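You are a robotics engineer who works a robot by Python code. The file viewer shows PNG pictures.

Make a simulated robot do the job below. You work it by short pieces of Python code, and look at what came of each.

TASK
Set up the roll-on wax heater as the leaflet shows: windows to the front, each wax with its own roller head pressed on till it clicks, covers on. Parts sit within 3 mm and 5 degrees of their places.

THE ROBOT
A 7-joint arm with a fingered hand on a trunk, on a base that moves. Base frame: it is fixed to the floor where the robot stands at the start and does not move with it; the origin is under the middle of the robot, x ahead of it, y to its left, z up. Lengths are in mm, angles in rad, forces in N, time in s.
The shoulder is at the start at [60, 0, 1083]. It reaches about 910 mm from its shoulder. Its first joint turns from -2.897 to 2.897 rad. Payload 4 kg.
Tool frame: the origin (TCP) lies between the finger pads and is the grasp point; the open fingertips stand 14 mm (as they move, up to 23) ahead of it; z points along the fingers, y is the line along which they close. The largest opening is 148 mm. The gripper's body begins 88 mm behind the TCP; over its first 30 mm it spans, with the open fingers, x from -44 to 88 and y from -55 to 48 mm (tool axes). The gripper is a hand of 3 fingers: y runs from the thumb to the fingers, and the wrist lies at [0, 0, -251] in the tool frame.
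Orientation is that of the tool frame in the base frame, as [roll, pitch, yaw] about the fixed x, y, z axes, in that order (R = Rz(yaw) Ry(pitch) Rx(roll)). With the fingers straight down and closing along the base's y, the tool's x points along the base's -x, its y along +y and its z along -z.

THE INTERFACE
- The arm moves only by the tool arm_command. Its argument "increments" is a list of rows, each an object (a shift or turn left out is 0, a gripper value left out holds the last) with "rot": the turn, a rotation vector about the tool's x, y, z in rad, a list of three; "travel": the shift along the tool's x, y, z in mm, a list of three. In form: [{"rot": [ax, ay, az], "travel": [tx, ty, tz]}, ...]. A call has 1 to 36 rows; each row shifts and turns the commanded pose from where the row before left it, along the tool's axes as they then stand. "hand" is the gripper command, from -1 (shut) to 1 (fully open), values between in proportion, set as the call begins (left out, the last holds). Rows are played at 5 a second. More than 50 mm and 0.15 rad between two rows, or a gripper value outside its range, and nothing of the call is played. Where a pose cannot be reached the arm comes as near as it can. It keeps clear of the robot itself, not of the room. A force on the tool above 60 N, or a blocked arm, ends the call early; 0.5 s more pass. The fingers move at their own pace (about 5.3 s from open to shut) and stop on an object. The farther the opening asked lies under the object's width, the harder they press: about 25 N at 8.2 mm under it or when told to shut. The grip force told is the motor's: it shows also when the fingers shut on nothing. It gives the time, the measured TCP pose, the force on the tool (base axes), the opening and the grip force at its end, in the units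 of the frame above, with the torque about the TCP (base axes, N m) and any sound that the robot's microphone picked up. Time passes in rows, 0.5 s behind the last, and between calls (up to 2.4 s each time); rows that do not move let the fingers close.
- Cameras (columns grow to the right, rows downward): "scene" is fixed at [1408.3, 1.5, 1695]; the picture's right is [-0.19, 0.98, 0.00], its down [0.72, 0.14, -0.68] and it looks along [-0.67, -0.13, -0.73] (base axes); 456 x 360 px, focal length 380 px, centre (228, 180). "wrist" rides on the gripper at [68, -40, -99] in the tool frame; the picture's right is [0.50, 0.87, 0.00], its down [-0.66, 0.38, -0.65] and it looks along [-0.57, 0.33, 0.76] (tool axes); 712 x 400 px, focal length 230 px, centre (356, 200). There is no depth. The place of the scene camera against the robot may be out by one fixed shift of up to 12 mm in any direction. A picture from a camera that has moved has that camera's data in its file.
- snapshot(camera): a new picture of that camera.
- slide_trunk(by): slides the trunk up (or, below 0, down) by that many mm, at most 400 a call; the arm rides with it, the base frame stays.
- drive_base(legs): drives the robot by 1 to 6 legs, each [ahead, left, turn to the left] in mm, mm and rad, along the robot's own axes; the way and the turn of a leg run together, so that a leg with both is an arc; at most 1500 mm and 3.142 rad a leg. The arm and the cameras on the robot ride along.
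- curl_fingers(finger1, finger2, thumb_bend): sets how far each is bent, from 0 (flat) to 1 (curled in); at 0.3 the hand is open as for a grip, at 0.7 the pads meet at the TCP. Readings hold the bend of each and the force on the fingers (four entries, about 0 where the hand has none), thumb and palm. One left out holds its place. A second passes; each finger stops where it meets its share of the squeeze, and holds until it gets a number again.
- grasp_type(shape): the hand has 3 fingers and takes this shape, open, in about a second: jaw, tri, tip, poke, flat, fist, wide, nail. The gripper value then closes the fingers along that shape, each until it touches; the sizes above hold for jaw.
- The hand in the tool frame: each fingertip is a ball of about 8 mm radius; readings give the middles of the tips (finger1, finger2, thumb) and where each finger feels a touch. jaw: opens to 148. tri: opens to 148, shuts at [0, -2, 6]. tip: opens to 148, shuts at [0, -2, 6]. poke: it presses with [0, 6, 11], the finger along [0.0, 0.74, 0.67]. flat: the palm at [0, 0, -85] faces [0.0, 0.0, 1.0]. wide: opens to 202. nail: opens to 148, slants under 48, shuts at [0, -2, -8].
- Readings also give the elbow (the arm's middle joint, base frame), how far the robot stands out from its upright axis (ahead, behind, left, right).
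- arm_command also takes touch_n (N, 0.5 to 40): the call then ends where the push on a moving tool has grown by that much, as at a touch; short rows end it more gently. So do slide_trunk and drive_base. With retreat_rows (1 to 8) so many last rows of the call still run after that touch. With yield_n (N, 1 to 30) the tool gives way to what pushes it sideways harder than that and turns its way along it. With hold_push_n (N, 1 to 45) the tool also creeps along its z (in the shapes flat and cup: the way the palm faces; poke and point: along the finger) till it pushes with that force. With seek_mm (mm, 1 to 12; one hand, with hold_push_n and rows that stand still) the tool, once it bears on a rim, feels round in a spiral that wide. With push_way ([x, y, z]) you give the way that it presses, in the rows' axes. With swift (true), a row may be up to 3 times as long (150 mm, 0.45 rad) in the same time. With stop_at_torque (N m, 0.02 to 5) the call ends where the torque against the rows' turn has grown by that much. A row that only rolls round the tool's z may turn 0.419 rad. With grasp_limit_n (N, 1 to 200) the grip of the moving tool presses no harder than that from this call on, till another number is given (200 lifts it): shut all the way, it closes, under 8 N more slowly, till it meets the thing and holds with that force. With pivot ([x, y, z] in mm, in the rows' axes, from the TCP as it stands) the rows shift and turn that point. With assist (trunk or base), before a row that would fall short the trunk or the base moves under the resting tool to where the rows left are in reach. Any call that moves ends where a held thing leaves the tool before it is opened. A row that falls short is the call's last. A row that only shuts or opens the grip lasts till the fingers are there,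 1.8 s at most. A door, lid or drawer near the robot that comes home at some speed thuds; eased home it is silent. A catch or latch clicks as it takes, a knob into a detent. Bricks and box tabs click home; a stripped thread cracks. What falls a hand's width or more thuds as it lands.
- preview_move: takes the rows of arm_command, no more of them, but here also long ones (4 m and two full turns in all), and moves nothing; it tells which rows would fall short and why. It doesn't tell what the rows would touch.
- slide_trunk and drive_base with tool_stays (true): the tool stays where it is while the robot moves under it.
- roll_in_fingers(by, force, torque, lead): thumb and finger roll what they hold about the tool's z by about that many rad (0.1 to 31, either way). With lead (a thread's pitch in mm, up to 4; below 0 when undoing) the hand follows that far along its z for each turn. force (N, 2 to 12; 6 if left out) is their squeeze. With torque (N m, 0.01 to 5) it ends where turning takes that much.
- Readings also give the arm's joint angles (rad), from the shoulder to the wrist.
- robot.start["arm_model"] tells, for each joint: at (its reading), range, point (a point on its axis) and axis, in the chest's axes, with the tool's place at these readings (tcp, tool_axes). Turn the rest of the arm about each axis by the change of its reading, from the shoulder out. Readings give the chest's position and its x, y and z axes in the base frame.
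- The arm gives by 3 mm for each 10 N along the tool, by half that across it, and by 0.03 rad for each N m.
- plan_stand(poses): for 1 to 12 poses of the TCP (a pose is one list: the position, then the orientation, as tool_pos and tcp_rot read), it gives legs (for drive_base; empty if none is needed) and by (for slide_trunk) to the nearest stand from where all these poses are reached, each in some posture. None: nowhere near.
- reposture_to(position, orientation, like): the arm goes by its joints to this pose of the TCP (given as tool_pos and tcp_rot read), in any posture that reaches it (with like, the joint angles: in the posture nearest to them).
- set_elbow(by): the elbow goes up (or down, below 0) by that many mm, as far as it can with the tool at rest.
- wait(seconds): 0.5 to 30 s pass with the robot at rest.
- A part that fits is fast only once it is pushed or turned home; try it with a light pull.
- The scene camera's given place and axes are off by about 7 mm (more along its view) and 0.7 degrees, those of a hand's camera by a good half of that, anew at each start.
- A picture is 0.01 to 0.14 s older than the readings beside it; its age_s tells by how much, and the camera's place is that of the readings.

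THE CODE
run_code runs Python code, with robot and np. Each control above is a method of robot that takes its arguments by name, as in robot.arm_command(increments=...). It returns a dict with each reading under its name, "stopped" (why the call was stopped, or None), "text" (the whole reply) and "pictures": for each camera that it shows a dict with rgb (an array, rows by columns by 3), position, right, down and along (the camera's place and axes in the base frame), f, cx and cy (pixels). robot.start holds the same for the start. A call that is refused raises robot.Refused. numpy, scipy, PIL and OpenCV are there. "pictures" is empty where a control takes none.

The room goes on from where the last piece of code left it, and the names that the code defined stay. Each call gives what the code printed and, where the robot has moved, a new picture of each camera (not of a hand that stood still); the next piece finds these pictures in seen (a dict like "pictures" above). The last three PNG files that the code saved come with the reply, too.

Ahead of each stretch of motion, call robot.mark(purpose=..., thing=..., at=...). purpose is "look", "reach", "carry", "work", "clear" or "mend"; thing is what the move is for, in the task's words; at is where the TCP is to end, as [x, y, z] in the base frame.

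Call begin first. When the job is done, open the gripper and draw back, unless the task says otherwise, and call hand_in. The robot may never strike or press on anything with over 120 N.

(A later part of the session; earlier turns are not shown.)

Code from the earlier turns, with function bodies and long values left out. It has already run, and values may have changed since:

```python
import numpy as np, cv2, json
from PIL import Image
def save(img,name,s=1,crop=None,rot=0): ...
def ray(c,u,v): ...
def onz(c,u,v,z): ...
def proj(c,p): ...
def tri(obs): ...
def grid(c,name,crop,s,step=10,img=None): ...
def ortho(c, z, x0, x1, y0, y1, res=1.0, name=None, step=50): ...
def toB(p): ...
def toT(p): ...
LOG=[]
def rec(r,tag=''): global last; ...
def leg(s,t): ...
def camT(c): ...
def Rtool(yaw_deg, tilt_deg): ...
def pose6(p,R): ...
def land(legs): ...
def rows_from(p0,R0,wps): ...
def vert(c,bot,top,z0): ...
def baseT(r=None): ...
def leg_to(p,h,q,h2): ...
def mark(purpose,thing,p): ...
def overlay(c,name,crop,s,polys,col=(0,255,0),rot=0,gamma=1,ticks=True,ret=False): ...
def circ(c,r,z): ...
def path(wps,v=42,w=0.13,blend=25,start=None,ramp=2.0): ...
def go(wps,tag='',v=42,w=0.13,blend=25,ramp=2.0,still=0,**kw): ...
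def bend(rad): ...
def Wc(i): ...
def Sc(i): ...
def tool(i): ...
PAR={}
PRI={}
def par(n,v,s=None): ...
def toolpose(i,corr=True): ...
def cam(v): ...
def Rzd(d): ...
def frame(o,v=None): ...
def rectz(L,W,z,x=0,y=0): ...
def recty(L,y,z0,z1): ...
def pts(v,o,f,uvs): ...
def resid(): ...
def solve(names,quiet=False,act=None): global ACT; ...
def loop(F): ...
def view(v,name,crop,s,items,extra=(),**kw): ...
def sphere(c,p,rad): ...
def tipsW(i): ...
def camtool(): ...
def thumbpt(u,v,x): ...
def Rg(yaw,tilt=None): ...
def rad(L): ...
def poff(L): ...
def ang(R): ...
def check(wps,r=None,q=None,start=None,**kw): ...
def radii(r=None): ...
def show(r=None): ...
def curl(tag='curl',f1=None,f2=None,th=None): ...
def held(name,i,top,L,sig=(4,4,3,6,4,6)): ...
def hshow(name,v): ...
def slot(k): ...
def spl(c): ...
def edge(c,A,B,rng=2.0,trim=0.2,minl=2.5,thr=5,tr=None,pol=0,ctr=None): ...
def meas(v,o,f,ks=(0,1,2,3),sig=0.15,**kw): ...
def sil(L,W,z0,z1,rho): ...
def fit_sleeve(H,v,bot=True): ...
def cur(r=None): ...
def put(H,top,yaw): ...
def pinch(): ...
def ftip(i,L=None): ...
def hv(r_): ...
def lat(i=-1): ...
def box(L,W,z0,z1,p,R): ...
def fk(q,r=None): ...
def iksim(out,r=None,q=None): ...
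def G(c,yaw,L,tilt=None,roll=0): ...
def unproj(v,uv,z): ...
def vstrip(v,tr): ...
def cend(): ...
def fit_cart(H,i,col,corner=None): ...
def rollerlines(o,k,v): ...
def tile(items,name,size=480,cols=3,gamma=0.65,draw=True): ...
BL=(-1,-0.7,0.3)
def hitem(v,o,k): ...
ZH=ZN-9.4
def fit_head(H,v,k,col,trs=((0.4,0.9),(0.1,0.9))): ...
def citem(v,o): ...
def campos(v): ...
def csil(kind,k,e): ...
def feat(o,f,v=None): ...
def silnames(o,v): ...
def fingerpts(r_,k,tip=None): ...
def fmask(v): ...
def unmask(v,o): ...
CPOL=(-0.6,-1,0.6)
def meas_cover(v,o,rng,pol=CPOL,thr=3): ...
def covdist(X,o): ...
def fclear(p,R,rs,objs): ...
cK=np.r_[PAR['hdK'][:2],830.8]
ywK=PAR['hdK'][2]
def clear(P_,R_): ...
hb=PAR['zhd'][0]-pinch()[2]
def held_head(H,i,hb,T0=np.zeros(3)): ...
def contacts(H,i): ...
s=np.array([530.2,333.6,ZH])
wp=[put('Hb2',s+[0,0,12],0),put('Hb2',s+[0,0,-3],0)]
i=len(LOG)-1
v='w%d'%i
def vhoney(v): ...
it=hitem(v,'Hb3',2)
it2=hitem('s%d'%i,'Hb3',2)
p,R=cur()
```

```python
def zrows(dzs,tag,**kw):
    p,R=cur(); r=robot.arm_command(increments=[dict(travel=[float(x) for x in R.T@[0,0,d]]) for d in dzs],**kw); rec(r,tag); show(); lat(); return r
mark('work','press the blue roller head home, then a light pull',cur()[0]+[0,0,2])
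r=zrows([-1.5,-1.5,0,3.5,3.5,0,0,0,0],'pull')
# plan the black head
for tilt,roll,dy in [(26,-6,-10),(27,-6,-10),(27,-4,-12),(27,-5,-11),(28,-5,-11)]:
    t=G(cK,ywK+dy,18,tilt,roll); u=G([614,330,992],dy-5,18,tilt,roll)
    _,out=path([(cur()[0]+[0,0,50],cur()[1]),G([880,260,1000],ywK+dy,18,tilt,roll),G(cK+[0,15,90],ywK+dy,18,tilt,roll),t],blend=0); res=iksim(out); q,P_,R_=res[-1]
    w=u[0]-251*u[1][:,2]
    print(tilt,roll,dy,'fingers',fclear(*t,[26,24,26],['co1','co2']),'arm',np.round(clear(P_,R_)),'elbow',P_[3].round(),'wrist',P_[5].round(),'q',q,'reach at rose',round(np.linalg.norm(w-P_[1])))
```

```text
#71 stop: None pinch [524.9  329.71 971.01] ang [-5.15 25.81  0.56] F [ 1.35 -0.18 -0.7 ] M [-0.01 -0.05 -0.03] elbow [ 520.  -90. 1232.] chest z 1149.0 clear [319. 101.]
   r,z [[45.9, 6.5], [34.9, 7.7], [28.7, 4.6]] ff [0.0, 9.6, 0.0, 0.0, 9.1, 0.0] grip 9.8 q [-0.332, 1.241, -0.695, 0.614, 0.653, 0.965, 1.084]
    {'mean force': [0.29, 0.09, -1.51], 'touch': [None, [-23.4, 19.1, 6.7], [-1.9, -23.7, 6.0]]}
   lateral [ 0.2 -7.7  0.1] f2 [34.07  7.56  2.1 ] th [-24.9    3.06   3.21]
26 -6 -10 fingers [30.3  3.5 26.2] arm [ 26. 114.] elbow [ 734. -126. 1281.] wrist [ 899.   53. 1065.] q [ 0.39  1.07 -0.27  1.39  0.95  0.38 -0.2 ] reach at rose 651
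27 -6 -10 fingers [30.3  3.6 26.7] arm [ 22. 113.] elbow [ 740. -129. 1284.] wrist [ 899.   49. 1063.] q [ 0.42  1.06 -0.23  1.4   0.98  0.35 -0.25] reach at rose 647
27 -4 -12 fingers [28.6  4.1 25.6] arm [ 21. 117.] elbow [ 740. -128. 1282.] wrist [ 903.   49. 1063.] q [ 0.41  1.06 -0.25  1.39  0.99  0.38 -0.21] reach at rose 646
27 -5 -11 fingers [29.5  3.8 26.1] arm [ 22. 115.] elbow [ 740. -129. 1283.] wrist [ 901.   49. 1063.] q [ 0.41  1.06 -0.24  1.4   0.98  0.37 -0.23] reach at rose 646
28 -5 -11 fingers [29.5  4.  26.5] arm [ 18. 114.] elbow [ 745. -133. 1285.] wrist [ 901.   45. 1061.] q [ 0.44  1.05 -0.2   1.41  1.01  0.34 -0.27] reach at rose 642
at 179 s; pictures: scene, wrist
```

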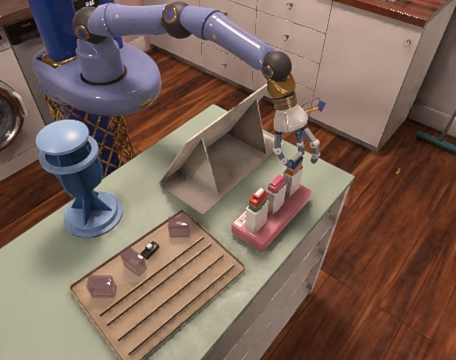

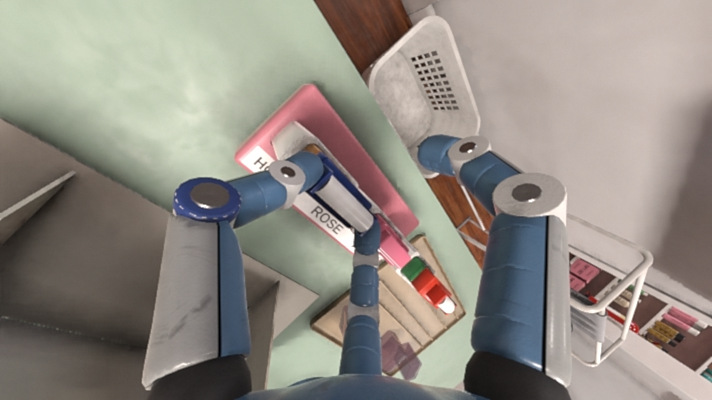

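```python
p,R=cur()
mark('clear','blue roller head',p+[0,-5,45])
curl('open',f2=46,th=41); iHb=len(LOG)-1
TILT=27; PL=18; RG0=Rg(0).T; RL=-5; yw=ywK-11
mark('reach','black roller head',G(cK,yw,PL,roll=RL)[0])
wp=[(p+[0,-8,48],R),G([700,285,1022],yw,PL,roll=RL)]
check(wp,blend=14)
r=go(wp,'up',blend=14,v=36,ramp=2,hand=hv(43))
wp=[G([890,235,1000],yw,PL,roll=RL),G(cK+[-4,8,95],yw,PL,roll=RL),G(cK+[-2,0,28],yw,PL,roll=RL)]
check(wp,blend=20)
r=go(wp,'preK',blend=20,v=34,ramp=3,hand=hv(26)); lat()
i=len(LOG)-1;v='w%d'%i
check([G(cK,yw,PL,roll=RL)])
tile([hitem(v,'hdK',1),citem(v,'co2')],'a.png',size=600,cols=2)
```

```text
#72 stop: None pinch [524.8  329.62 971.49] ang [-5.14 25.86  0.72] F [0.13 0.18 0.6 ] M [-0.01 -0.02  0.  ] elbow [ 520.  -90. 1232.] chest z 1149.0 clear [319. 102.]
   r,z [[45.9, 6.5], [45.7, 5.9], [42.1, 6.1]] ff [0.1, 0.0, 0.0, 0.0, 0.0, 0.0] grip 0.1 q [-0.33, 1.239, -0.693, 0.614, 0.654, 0.967, 1.082]
    {'mean force': [0.39, 0.08, -0.32]}
rows 8 clear blue/leaf [287.  74.] max reach 651 end elbow [ 561. -120. 1321.] q [-0.23  0.95 -0.69  1.09  0.65  0.8   0.7 ]
#73 stop: None pinch [ 700.15  284.51 1022.37] ang [-6.18 26.97 -5.01] F [0.69 0.61 0.3 ] M [ 0.03 -0.01  0.  ] elbow [ 562. -121. 1324.] chest z 1149.0 clear [286.  73.]
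   r,z [[43.2, 6.1], [44.2, 6.3], [42.3, 5.7]] ff [0.1, 0.1, 0.0, 0.1, 0.0, 0.0] grip 0.0 q [-0.22, 0.942, -0.651, 1.1, 0.616, 0.787, 0.702]
rows 11 clear blue/leaf [27. 53.] max reach 600 end elbow [ 734. -136. 1302.] q [ 0.41  1.   -0.25  1.42  0.91  0.39 -0.15]
#74 stop: None pinch [930.17 152.42 858.82] ang [-6.63 27.02 -4.98] F [-0.17  0.93  0.6 ] M [-0.01 -0.   -0.01] elbow [ 730. -133. 1301.] chest z 1149.1 clear [ 27. 105.]
   r,z [[25.6, 6.5], [25.3, 5.8], [26.2, 5.6]] ff [0.1, 0.0, 0.1, 0.0, 0.1, 0.1] grip 0.1 q [0.387, 0.997, -0.274, 1.433, 0.951, 0.4, -0.18]
   lateral [0.6 0.2 0.7] f2 [21.83 -2.75 -1.18] th [-23.04  -2.57  -0.86]
rows 3 clear blue/leaf [ 22. 107.] max reach 553 end elbow [ 741. -129. 1283.] q [ 0.42  1.06 -0.23  1.4   0.97  0.37 -0.22]
at 186 s; pictures: scene, wrist, a.png
```

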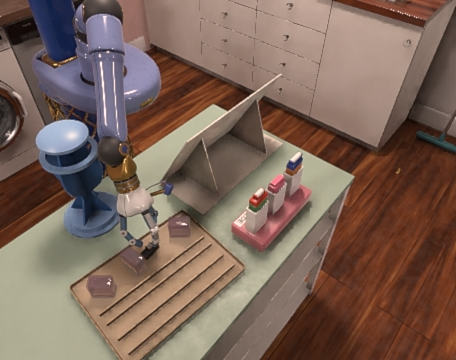

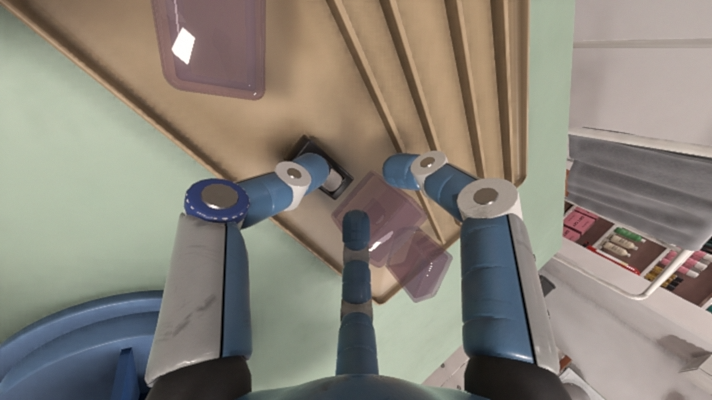

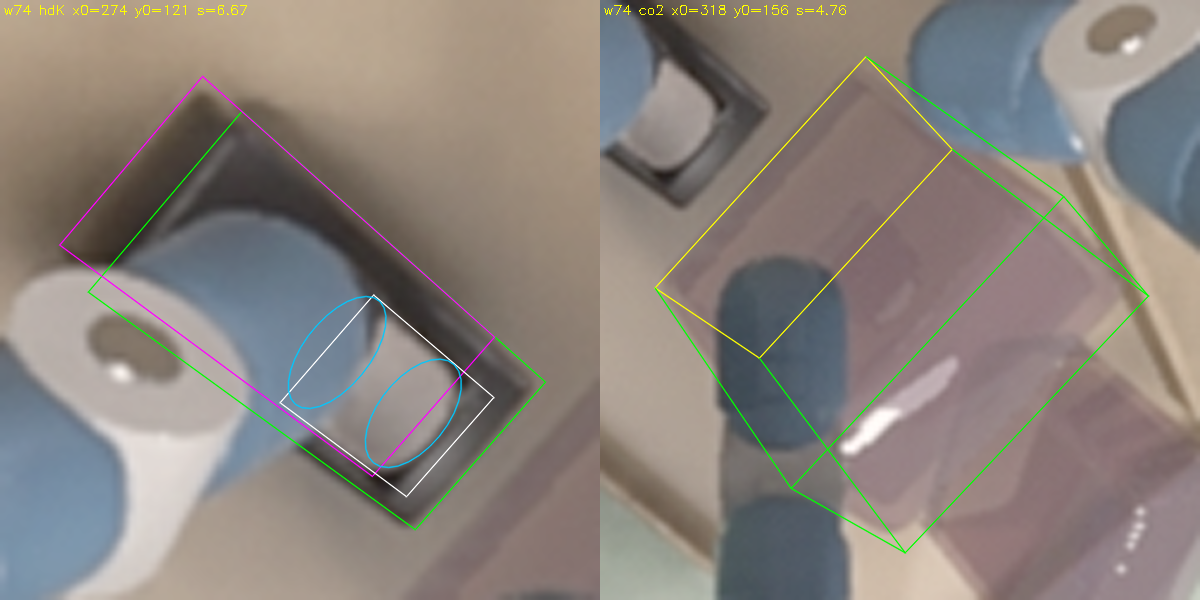

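```python
meas(v,'hdK','btop',(1,),rng=2.5,pol=-1);meas(v,'hdK','btop',(2,),rng=2.5,pol=-1,tr=(0.05,0.4));meas(v,'hdK','btop',(0,),rng=2.5,pol=-1,tr=(0.72,0.95)); meas_cover(v,'co2',3); meas_cover(v,'co1',3)
solve(['v%d'%i],act=['hdK','co1','co2'])
r=go([G(cK+[-0.3,-0.3,0],yw,PL,roll=RL)],'down',v=6,touch_n=3)
if not r['stopped']:
    curl('grip',f2=12,th=15); lat(); iG=len(LOG)-1; hb=PAR['zhd'][0]-pinch()[2]
    tile([hitem('w%d'%(iG-1),'hdK',1),hitem('w%d'%iG,'hdK',1)],'a.png',size=600,cols=2)
```

```text
rms 0.51
  v74 [-0.11  0.87  0.53 -0.26 -0.27 -1.08] +- [0.11 0.08 0.25 0.69 0.69 0.61]
#75 stop: stopped in row 7: the force on the tool changed by as much as was asked; the commanded pose now lies on the row's line, as far along as the tool got pinch [933.26 153.25 833.33] ang [-6.64 27.07 -5.02] F [-0.04 -0.14  2.2 ] M [-0.05  0.07 -0.01] elbow [ 742. -131. 1284.] chest z 1149.1 clear [ 22. 114.]
   r,z [[25.6, 6.5], [25.3, 5.8], [25.4, 5.6]] ff [0.0, 0.0, 0.0, 0.1, 2.0, 0.0] grip 0.0 q [0.419, 1.052, -0.234, 1.403, 0.967, 0.365, -0.215]
    {'touch': [None, None, [-4.1, -26.8, 14.7]], 'stopped in row 7': "the force on the tool changed by as much as was asked; the commanded pose now lies on the row's line, as far along as the tool got"}
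at 188 s; pictures: scene, wrist
```

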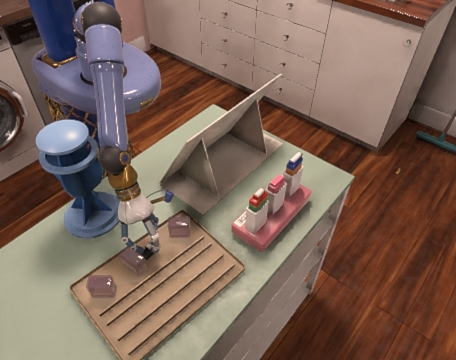

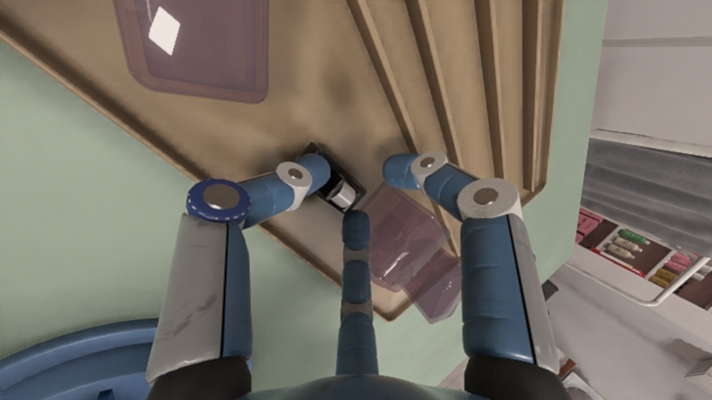

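```python
curl('half',f2=21,th=21); lat()
c1=pinch(); RL=-1.5
t=G([c1[0],c1[1],832.0],yw,PL,roll=RL); print(fclear(*t,[26,21,21],['co1','co2']), tipsW(len(LOG)-1))
r=go([t],'level',v=1,w=0.02,ramp=1,touch_n=3); print(tipsW(len(LOG)-1))
tile([hitem('w%d'%(len(LOG)-1),'hdK',1),citem('w%d'%(len(LOG)-1),'co2')],'a.png',size=600,cols=2,gamma=0.5)
```

```text
#76 stop: None pinch [933.27 153.82 832.87] ang [-6.66 27.08 -4.98] F [-0.93 -0.39 -0.7 ] M [ 0.01 -0.03 -0.03] elbow [ 742. -131. 1284.] chest z 1149.0 clear [ 21. 115.]
   r,z [[25.6, 6.5], [21.1, 5.6], [20.9, 5.8]] ff [0.0, 0.0, 0.0, 0.0, 0.0, 0.0] grip 0.1 q [0.421, 1.052, -0.232, 1.403, 0.967, 0.363, -0.215]
    {'mean force': [-0.34, -0.1, 0.37]}
   lateral [ 0.6 -0.1 -0.1] f2 [18.28 -0.76  0.06] th [-18.05  -0.73  -0.15]
[28.2  3.1 28.6] [[936.17 185.47 848.54]
 [951.27 150.96 834.52]
 [915.34 155.17 831.15]]
#77 stop: None pinch [935.02 153.21 832.02] ang [-6.43 27.07 -1.83] F [-0.5  -0.96 -0.3 ] M [0.01 0.02 0.01] elbow [ 748. -135. 1281.] chest z 1149.1 clear [ 12. 120.]
   r,z [[25.6, 6.5], [21.1, 5.6], [20.9, 5.8]] ff [0.0, 0.0, 0.0, 0.1, 0.1, 0.0] grip 0.1 q [0.454, 1.066, -0.22, 1.367, 0.967, 0.429, -0.213]
[[938.64 184.77 847.72]
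 [953.09 150.41 832.67]
 [917.02 154.5  831.3 ]]
at 191 s; pictures: scene, wrist, a.png
```

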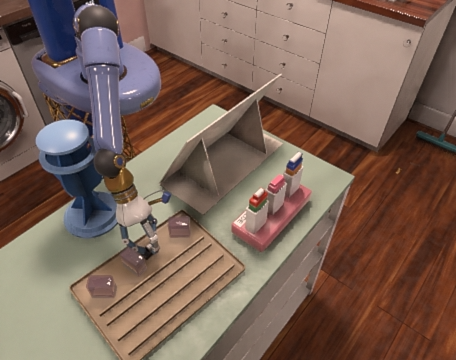

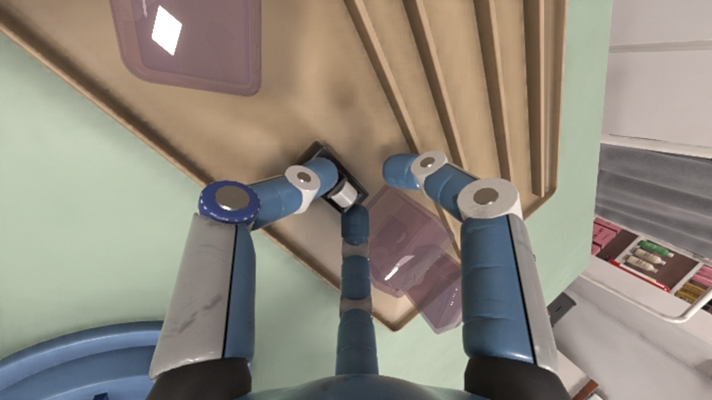

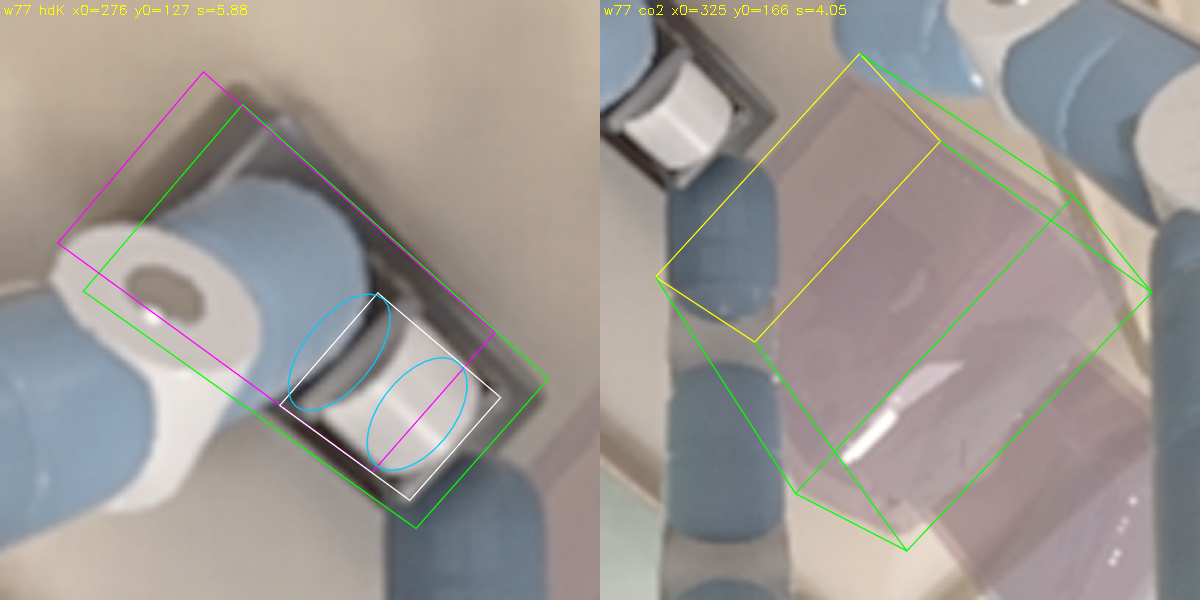

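```python
curl('grip',f2=12.5,th=15); lat(); iG=len(LOG)-1; hb=PAR['zhd'][0]-pinch()[2]
i=iG;v='w%d'%i
held_head('Hk',i,hb); PAR['Hk'][4]+=1.8; PAR['Hk'][5]+=6; PRI['Hk'][0][:]=PAR['Hk']; PAR['Hk'][0]+=1
tile([hitem(v,'Hk',1)],'a.png',size=700,cols=1,gamma=0.5)
```

```text
#78 stop: None pinch [934.91 153.25 832.1 ] ang [-6.42 27.09 -1.83] F [ 0.06 -0.53  0.8 ] M [ 0.01 -0.   -0.01] elbow [ 748. -135. 1281.] chest z 1149.0 clear [ 13. 120.]
   r,z [[25.6, 6.5], [16.0, 7.4], [16.8, 6.4]] ff [0.0, 11.3, 0.1, 0.1, 11.2, 0.0] grip 11.1 q [0.454, 1.066, -0.22, 1.367, 0.967, 0.428, -0.213]
    {'mean force': [-0.13, -0.16, 0.34], 'touch': [None, [-11.6, 4.0, 6.3], [-2.3, -11.4, 7.4]]}
   lateral [ 0.6 -1.9  0. ] f2 [14.76  3.7   0.32] th [-14.55   1.44   0.29]
at 192 s; pictures: scene, wrist, a.png
```

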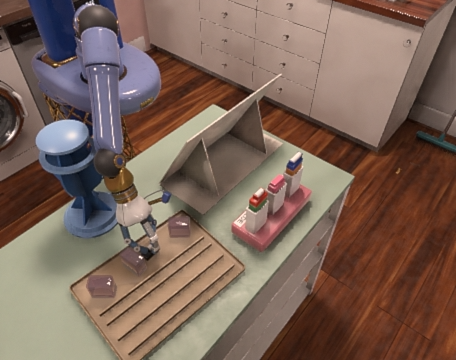

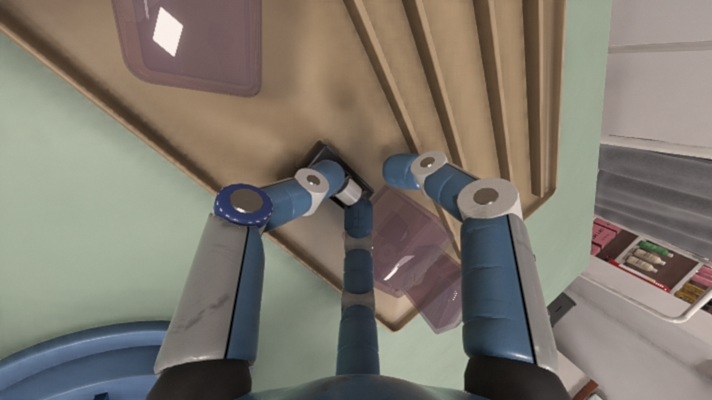

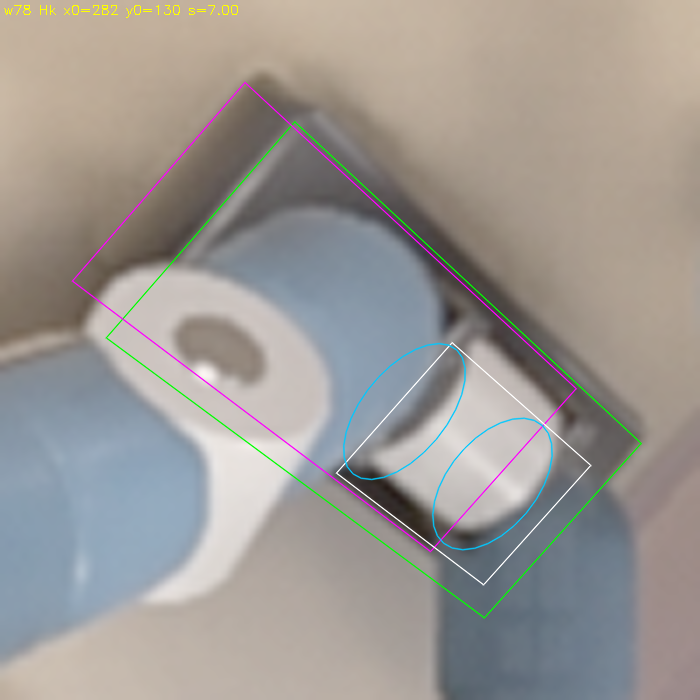

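```python
PAR['Hk'][1]+=1.5; PAR['Hk'][0]-=0.5
def fit_black(H,v):
    for rg in (3,2):
        meas(v,H,'rs1',(0,2),rng=rg,tr=(0.45,0.85),sig=0.3); meas(v,H,'re1',(1,3),rng=rg,trim=0.05,minl=1)
        meas(v,H,'btop',(0,),rng=rg,pol=-1,tr=(0.6,0.84));meas(v,H,'btop',(2,),rng=rg,pol=-1,tr=(0.08,0.92))
        solve([H],act=[H],quiet=rg>2)
    hshow(H,v)
fit_black('Hk',v); contacts('Hk',i)
s=np.array([615.0,333.7,ZH])
mark('carry','black roller head onto the rose cartridge',put('Hk',s,0)[0])
p,R=cur()
wp=[(p+[-4,2,45],R),(p+[-10,25,130],R),put('Hk',[820,290,1000],0),put('Hk',[618,330,1000],0),put('Hk',s+[0,0,9.4+9],0)]
check(wp,blend=14)
r=go(wp,'hover',blend=14,v=34,ramp=3.5); lat()
i=len(LOG)-1;v='w%d'%i
def vrose(v):
    vstrip(v,(0.03,0.3)); meas(v,'heat','strip',(3,),rng=3); meas(v,'SY','out',(0,2),rng=3); meas(v,'SR','inn',(3,),rng=3); unmask(v,'heat'); unmask(v,'SR')
    solve(['v'+v[1:]],act=['heat','SY','SR'])
vrose(v)
held_head('Hk2',i,hb); PAR['Hk2'][4]+=1.8; PAR['Hk2'][5]+=4; PRI['Hk2'][0][:]=PAR['Hk2']; PAR['Hk2'][:2]+=[0.5,1.5]
fit_black('Hk2',v); contacts('Hk2',i)
it=hitem(v,'Hk2',1); it2=hitem('s%d'%i,'Hk2',1); it2[2].append(loop(feat('CR','neck')))
tile([it,it2],'a.png',size=700,cols=2)
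view(v,'b.png',(235,105,385,255),6,[('CR','neck sho'),('SR','out')])
```

```text
rms 0.54
  Hk [  0.02  -1.45 -37.28   0.8    0.59  10.27] +- [0.89 0.34 0.7  0.91 1.16 0.66]
Hk rel [-0.08  2.    0.12  0.8  -1.15 -0.14] world top [936.32 157.73 804.64] ypr [ 3.86  0.61 -1.3 ]
   tips in part frame [[14.1, -3.1, 28.0], [-15.1, -0.1, 27.6]]
rows 15 clear blue/leaf [15. 83.] max reach 641 end elbow [ 549.  -94. 1260.] q [-0.25  1.15 -0.68  0.75  0.62  0.93  1.02]
#79 stop: None pinch [613.39 329.12 996.86] ang [-10.2   26.23  -0.16] F [ 0.03 -0.89  0.9 ] M [-0.01 -0.02 -0.01] elbow [ 550.  -95. 1265.] chest z 1148.6 clear [310. 104.]
   r,z [[25.6, 6.5], [14.7, 5.0], [16.8, 6.4]] ff [0.0, 11.2, 0.0, 0.0, 11.3, 0.0] grip 11.3 q [-0.251, 1.136, -0.66, 0.764, 0.613, 0.918, 1.018]
    {'touch': [None, [-10.7, 4.5, 5.5], [-2.4, -11.9, 7.0]]}
   lateral [ 0.6 -1.4  0. ] f2 [13.45  2.86  2.58] th [-14.55   1.44   0.29]
rms 0.59
  v79 [ 0.53 -0.61 -0.88 -0.02 -0.72  0.28] +- [0.11 0.12 0.27 0.64 0.65 0.68]
rms 0.55
  Hk2 [  1.16  -1.26 -37.08   1.69  -2.08   9.15] +- [0.92 0.32 0.7  0.9  1.19 0.56]
Hk2 rel [ 1.71  2.61 -0.81  1.69  0.81  2.25] world top [615.94 332.61 968.64] ypr [-1.03  0.73 -2.29]
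   tips in part frame [[13.0, -3.0, 29.5], [-15.0, -0.0, 28.2]]
at 197 s; pictures: scene, wrist, a.png, b.png
```

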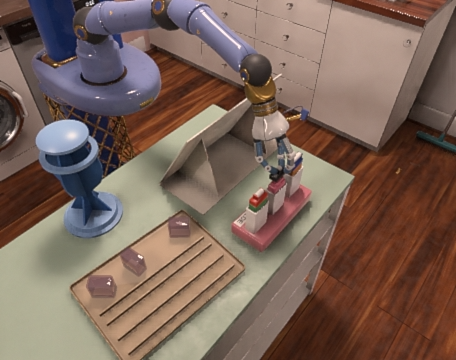

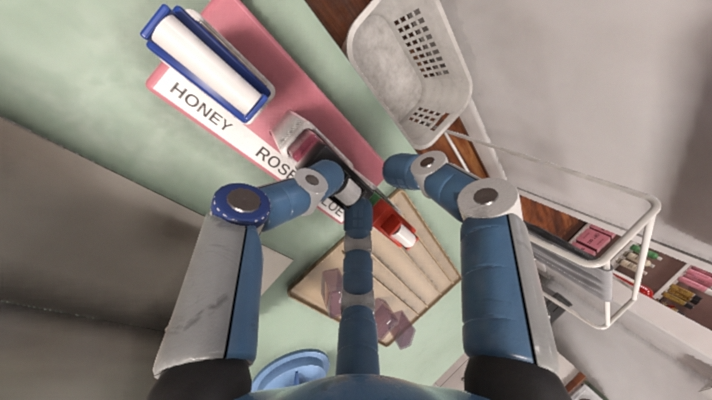

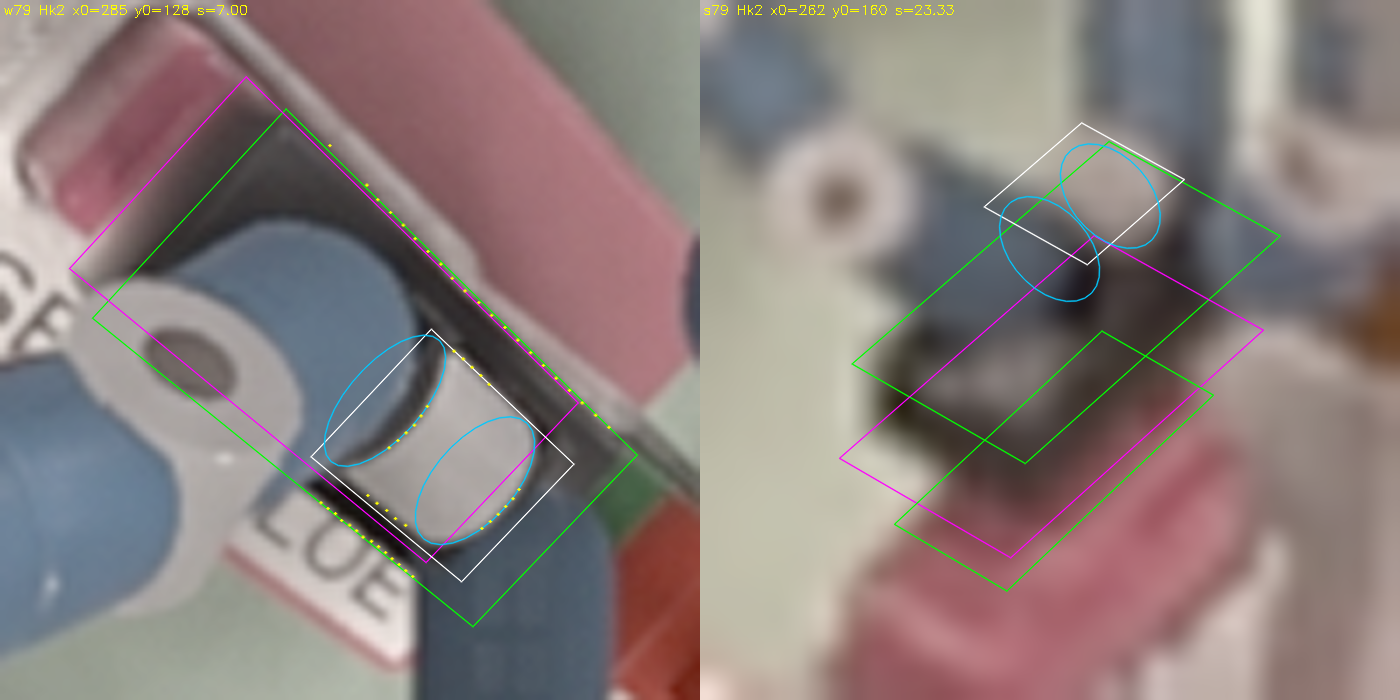

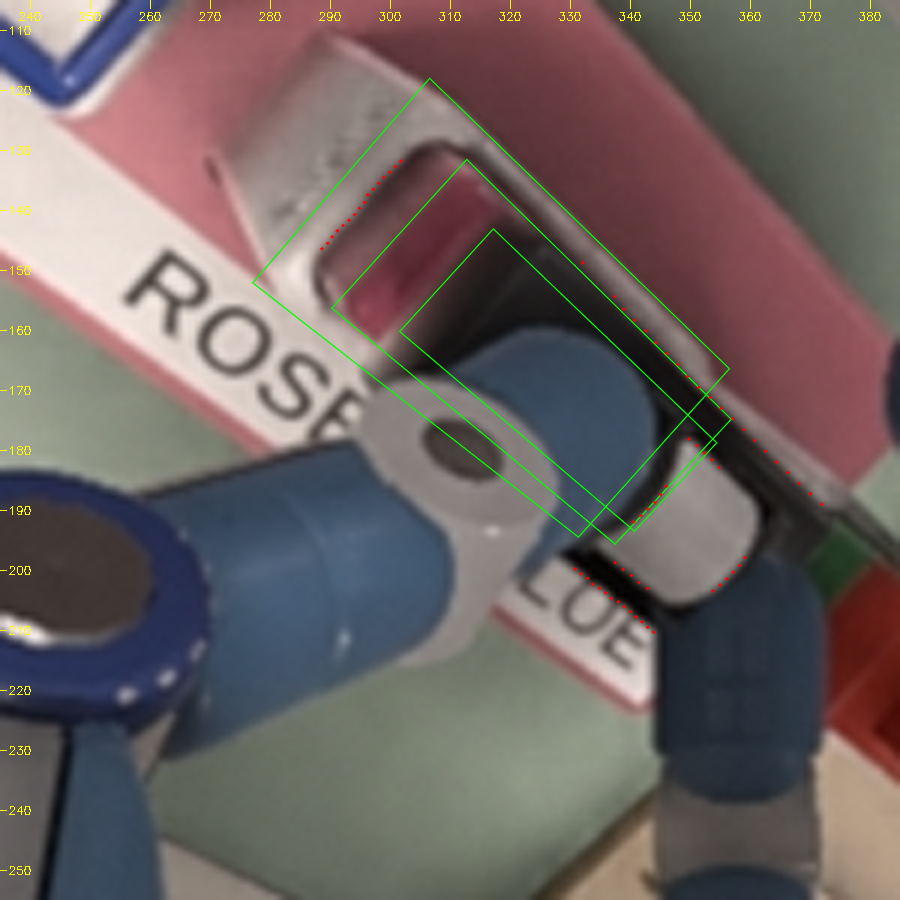

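```python
for H,vv in (('Hk','w78'),('Hk2',v)):
    PRI[H][0][4]=1.2; PRI[H][1][4]=1.5; PRI[H][0][2]=PRI['Hk'][0][2]
    for k in range(2):
        meas(vv,H,'btop',(1,),rng=2.5,pol=-1 if vv=='w78' else (0.3,-1,0),tr=(0.72,0.92),thr=2,minl=1); meas(vv,H,'bbot',(3,),rng=2.5,pol=(-1,-0.3,-0.3),tr=(0.15,0.6),thr=2,sig=0.6)
        solve([H],act=[H],quiet=True)
    hshow(H,vv); print(PAR[H])
Image.fromarray(np.concatenate([overlay(cam(x),'',(285,130,385,220),7,[],gamma=0.5,ret=True) for x in ('w78',v)],1)).save('a.png')
```

```text
Hk rel [ 0.8   2.12 -0.47  0.8  -1.46 -0.19] world top [937.22 157.75 804.08] ypr [ 3.81  0.53 -2.15]
[  0.9   -1.33 -37.87   0.8   -0.26  10.22]
Hk2 rel [ 1.52  2.49 -0.77  1.38 -1.71  2.06] world top [615.73 332.51 967.56] ypr [-1.22  0.55 -0.7 ]
[  0.97  -1.38 -38.17   1.38  -0.51   8.97]
at 197 s; pictures: a.png
```

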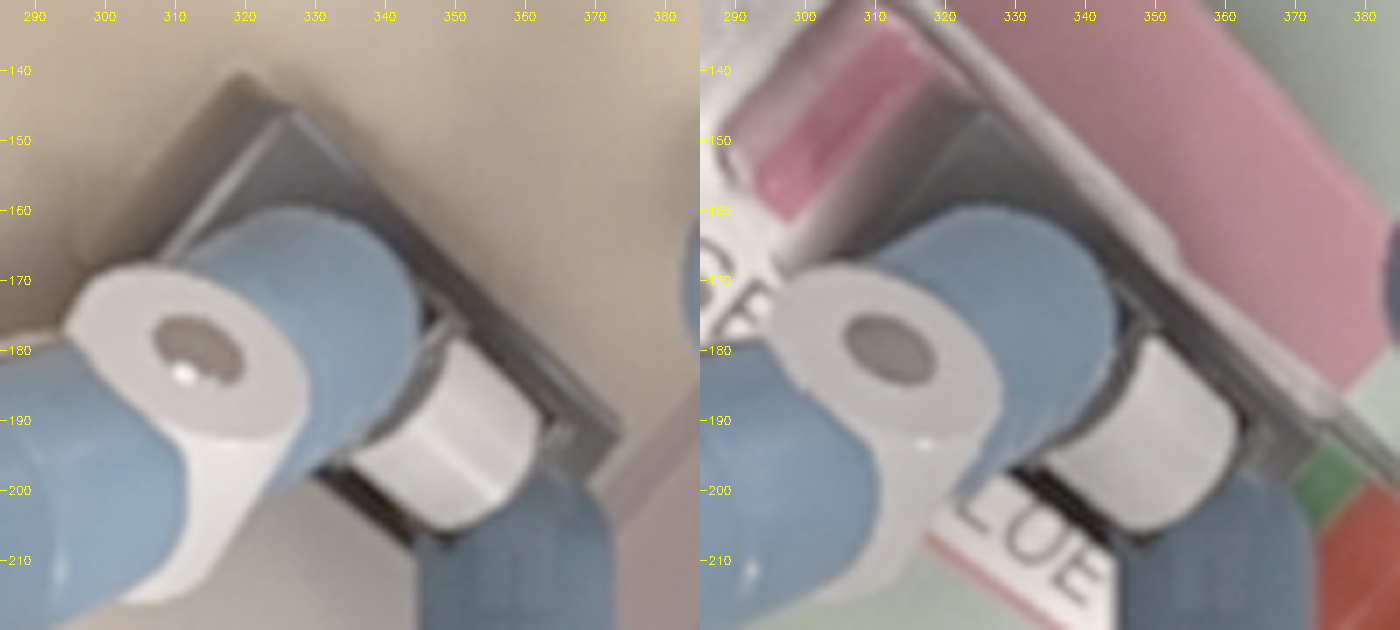

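```python
PAR['Hk2'][4]=0.2; PAR['Hk2'][0]=0.5
wp=[put('Hk2',s+[0,0,13],-0.3),put('Hk2',s+[0,0,-5],-0.3)]
r=go(wp,'seat',v=2.2,w=0.008,blend=0.7,touch_n=4.5); lat(); print('head bottom above shoulder',frame('Hk2','w%d'%(len(LOG)-1))[0]-s)
```

```text
#80 stop: stopped in row 13: the force on the tool changed by as much as was asked; the commanded pose now lies on the row's line, as far along as the tool got pinch [613.17 330.5  975.67] ang [-9.14 25.92 -0.6 ] F [ 0.45 -0.21  2.5 ] M [-0.01  0.03  0.02] elbow [ 551.  -91. 1252.] chest z 1148.6 clear [306.  96.]
   r,z [[25.6, 6.5], [15.6, 7.0], [16.9, 6.9]] ff [0.0, 9.8, 0.0, 0.0, 8.7, 0.0] grip 9.2 q [-0.243, 1.171, -0.642, 0.754, 0.613, 0.895, 0.998]
    {'touch': [None, [-11.1, 3.0, 7.2], [-1.9, -11.4, 7.2]], 'heard': 'snap', 'stopped in row 13': "the force on the tool changed by as much as was asked; the commanded pose now lies on the row's line, as far along as the tool got"}
   lateral [ 0.6 -0.4 -0.4] f2 [13.66  2.55  0.17] th [-14.44   1.32  -0.34]
head bottom above shoulder [-0.39  0.73 -1.57]
at 200 s; pictures: scene, wrist
```

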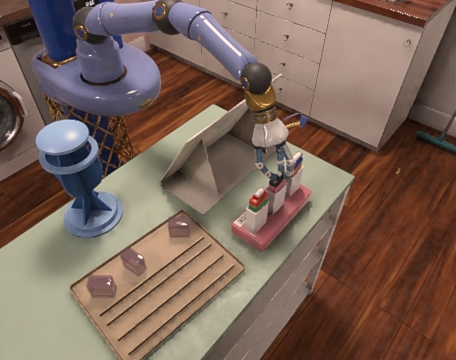

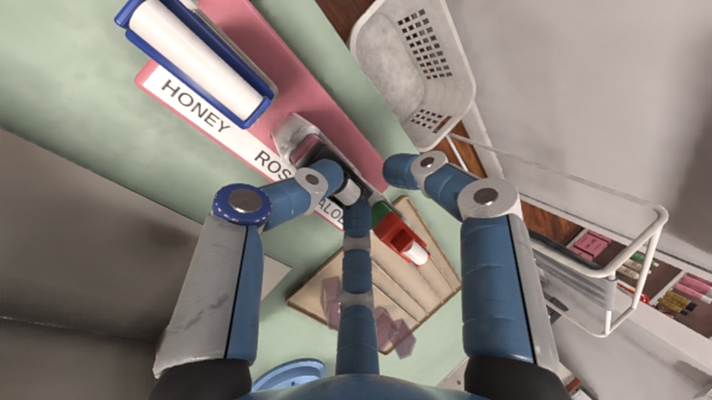

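```python
mark('work','press the black roller head home, then a light pull',cur()[0]+[0,0,2])
r=zrows([-1.2,-1.2,0,3.5,3.5,0,0,0,0],'pull')
VL=58.7
def evalpick(o,tilt,roll,dy,slots=(530,615,700),q0=None,st=None):
    dep=11+37*abs(np.tan(np.radians(roll))); c=np.r_[PAR[o][:2],PAR['zco'][0]-dep]; yw=PAR[o][2]+dy
    t=G(c,yw,VL,tilt,roll); st=st or cur()
    _,out=path([(st[0]+[0,0,50],st[1]),G([800,280,1030],yw*0.3,VL,tilt,roll),G(c+[10,10,150],yw,VL,tilt,roll),t],blend=0,start=st); res=iksim(out,None,q0); q,P_,R_=res[-1]
    cl=np.array([clear(a,b) for _,a,b in res[-7:]]).min(0)
    rs=[]
    for a_ in slots:
        u=G([a_,331,1045-dep],dy-3,VL,tilt,roll); rs.append(round(np.linalg.norm(u[0]-251*u[1][:,2]-P_[1])))
    print(o,tilt,roll,dy,'fingers',fclear(*t,[51,51,51],[x for x in ('co1','co2','co3') if x!=o]),'arm',np.round(cl),'reach',round(np.linalg.norm(P_[5]-P_[1])),'wrist',P_[5].round(),'q567',q[4:],'slots',rs)
for a in [(26,10,8),(28,8,8),(28,12,8),(28,15,0),(28,15,8),(30,15,8),(28,20,5)]: evalpick('co1',*a)
for a in [(28,0,0),(32,0,0),(36,0,0)]: evalpick('co2',*a)
for a in [(30,0,0),(36,0,0),(42,0,0),(48,0,0),(42,0,-8),(48,0,-8),(36,-10,-8),(42,-10,0),(42,-10,-8),(36,-15,0)]: evalpick('co3',*a)
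```

```text
#81 stop: None pinch [612.58 330.51 978.58] ang [-9.13 25.92 -0.57] F [ 0.69 -0.42 -1.  ] M [ 0.01 -0.03  0.06] elbow [ 550.  -90. 1257.] chest z 1148.6 clear [306.  98.]
   r,z [[25.6, 6.5], [17.4, 7.0], [16.1, 6.9]] ff [0.0, 8.8, 0.0, 0.0, 8.7, 0.0] grip 8.5 q [-0.243, 1.166, -0.644, 0.754, 0.611, 0.901, 1.002]
    {'mean force': [0.38, -0.24, -1.94], 'touch': [None, [-12.1, 3.8, 6.3], [-2.1, -11.4, 6.8]]}
   lateral [ 0.6 -1.1 -0.1] f2 [15.56  2.29  0.04] th [-13.89   1.9   -0.04]
co1 26 10 8 fingers [ 89.3 100.2 164.4] arm [99. 26.] reach 528 wrist [ 807.   74. 1082.] q567 [1.03 0.3  0.57] slots [661, 663, 677]
co1 28 8 8 fingers [ 91.1 100.  164.5] arm [107.  17.] reach 523 wrist [ 795.   73. 1082.] q567 [1.   0.24 0.6 ] slots [652, 654, 666]
co1 28 12 8 fingers [ 88.4 100.5 164.2] arm [90. 26.] reach 519 wrist [ 808.   63. 1076.] q567 [1.12 0.2  0.42] slots [652, 656, 670]
co1 28 15 0 fingers [ 79.1 105.6 160.4] arm [92. 22.] reach 513 wrist [ 801.   59. 1071.] q567 [1.17 0.12 0.49] slots [644, 647, 661]
co1 28 15 8 fingers [ 86.4 100.9 163.8] arm [78. 33.] reach 516 wrist [ 817.   55. 1071.] q567 [1.24 0.18 0.25] slots [652, 657, 673]
co1 30 15 8 fingers [ 86.7 100.9 163.8] arm [78. 29.] reach 509 wrist [ 811.   49. 1068.] q567 [1.3  0.04 0.1 ] slots [644, 649, 665]
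co1 28 20 5 fingers [ 80.2 103.5 161.8] arm [62. 40.] reach 510 wrist [ 825.   42. 1061.] q567 [ 1.58  0.14 -0.1 ] slots [648, 655, 673]
co2 28 0 0 fingers [16.3 76.7 74.2] arm [89. 63.] reach 632 wrist [ 889.  152. 1089.] q567 [0.66 0.89 1.91] slots [655, 650, 656]
co2 32 0 0 fingers [21.2 76.5 74. ] arm [89. 46.] reach 625 wrist [ 873.  151. 1082.] q567 [0.67 0.82 1.93] slots [638, 633, 639]
co2 36 0 0 fingers [26.1 76.4 73.9] arm [89. 30.] reach 618 wrist [ 858.  150. 1073.] q567 [0.69 0.77 1.96] slots [621, 616, 622]
co3 30 0 0 fingers [123.9  90.6  25.4] arm [  7. 173.] reach 637 wrist [1004.   83. 1086.] q567 [0.79 0.64 0.93] slots [646, 641, 647]
co3 36 0 0 fingers [117.6  87.5  20.8] arm [  4. 169.] reach 615 wrist [ 986.   68. 1073.] q567 [0.87 0.42 0.79] slots [621, 616, 622]
co3 42 0 0 fingers [110.7  83.1  15.7] arm [ -3. 169.] reach 596 wrist [ 969.   53. 1058.] q567 [0.94 0.19 0.61] slots [597, 591, 598]
co3 48 0 0 fingers [103.4  78.7  10.2] arm [-19. 174.] reach 579 wrist [ 953.   40. 1040.] q567 [ 0.9  -0.11  0.41] slots [574, 568, 575]
co3 42 0 -8 fingers [109.7  75.4  17.5] arm [ 22. 138.] reach 602 wrist [ 956.   71. 1058.] q567 [0.89 0.27 0.97] slots [603, 594, 597]
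co3 48 0 -8 fingers [102.   70.4  11.7] arm [ 14. 134.] reach 586 wrist [ 939.   60. 1040.] q567 [0.97 0.06 0.81] slots [581, 572, 575]
co3 36 -10 -8 fingers [104.8  72.3   8.6] arm [ 50. 111.] reach 636 wrist [ 955.  115. 1063.] q567 [0.66 0.6  1.29] slots [638, 626, 624]
co3 42 -10 0 fingers [97.7 73.8  0.5] arm [ 31. 122.] reach 605 wrist [ 946.   81. 1048.] q567 [0.77 0.27 0.91] slots [603, 592, 594]
co3 42 -10 -8 fingers [97.9 67.1  3.4] arm [49. 98.] reach 617 wrist [ 937.  101. 1048.] q567 [0.73 0.41 1.23] slots [615, 602, 600]
co3 36 -15 0 fingers [96.3 73.  -1. ] arm [ 51. 108.] reach 631 wrist [ 949.  111. 1055.] q567 [0.64 0.52 1.13] slots [631, 618, 617]
at 202 s; pictures: scene, wrist
```

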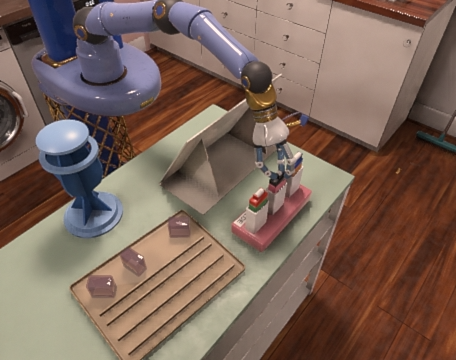

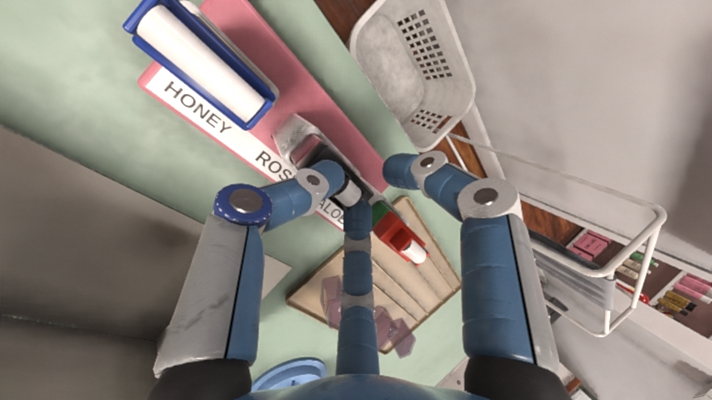

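```python
print(cur()); print(pinch())
```

```text
(array([613.46, 336.66, 988.27]), array([[-0.37,  0.92,  0.08],
       [ 0.85,  0.31,  0.43],
       [ 0.37,  0.23, -0.9 ]]))
[612.58 330.51 978.58]
at 202 s; pictures: none, as the robot has not moved
```

```python
print(CPOL)
print({k:PAR[k] for k in ['co1','co2','co3','zco','Vd']})
from PIL import Image
s=robot.snapshot(camera='scene')['pictures']['scene']; Image.fromarray(s['rgb']).resize((1368,1080),Image.LANCZOS).save('s_now.png')
w=robot.snapshot(camera='wrist')['pictures']['wrist']; Image.fromarray(w['rgb']).resize((1424,800),Image.LANCZOS).save('w_now.png')
```

```text
(-0.6, -1, 0.6)
{'co1': array([836.59, 171.91, -48.8 ]), 'co2': array([990.66, 158.29, -86.49]), 'co3': array([1088.02,  153.65,  -49.98]), 'zco': array([863.46]), 'Vd': array([58.74, 32.56, 57.46])}
at 202 s; pictures: s_now.png, w_now.png
```

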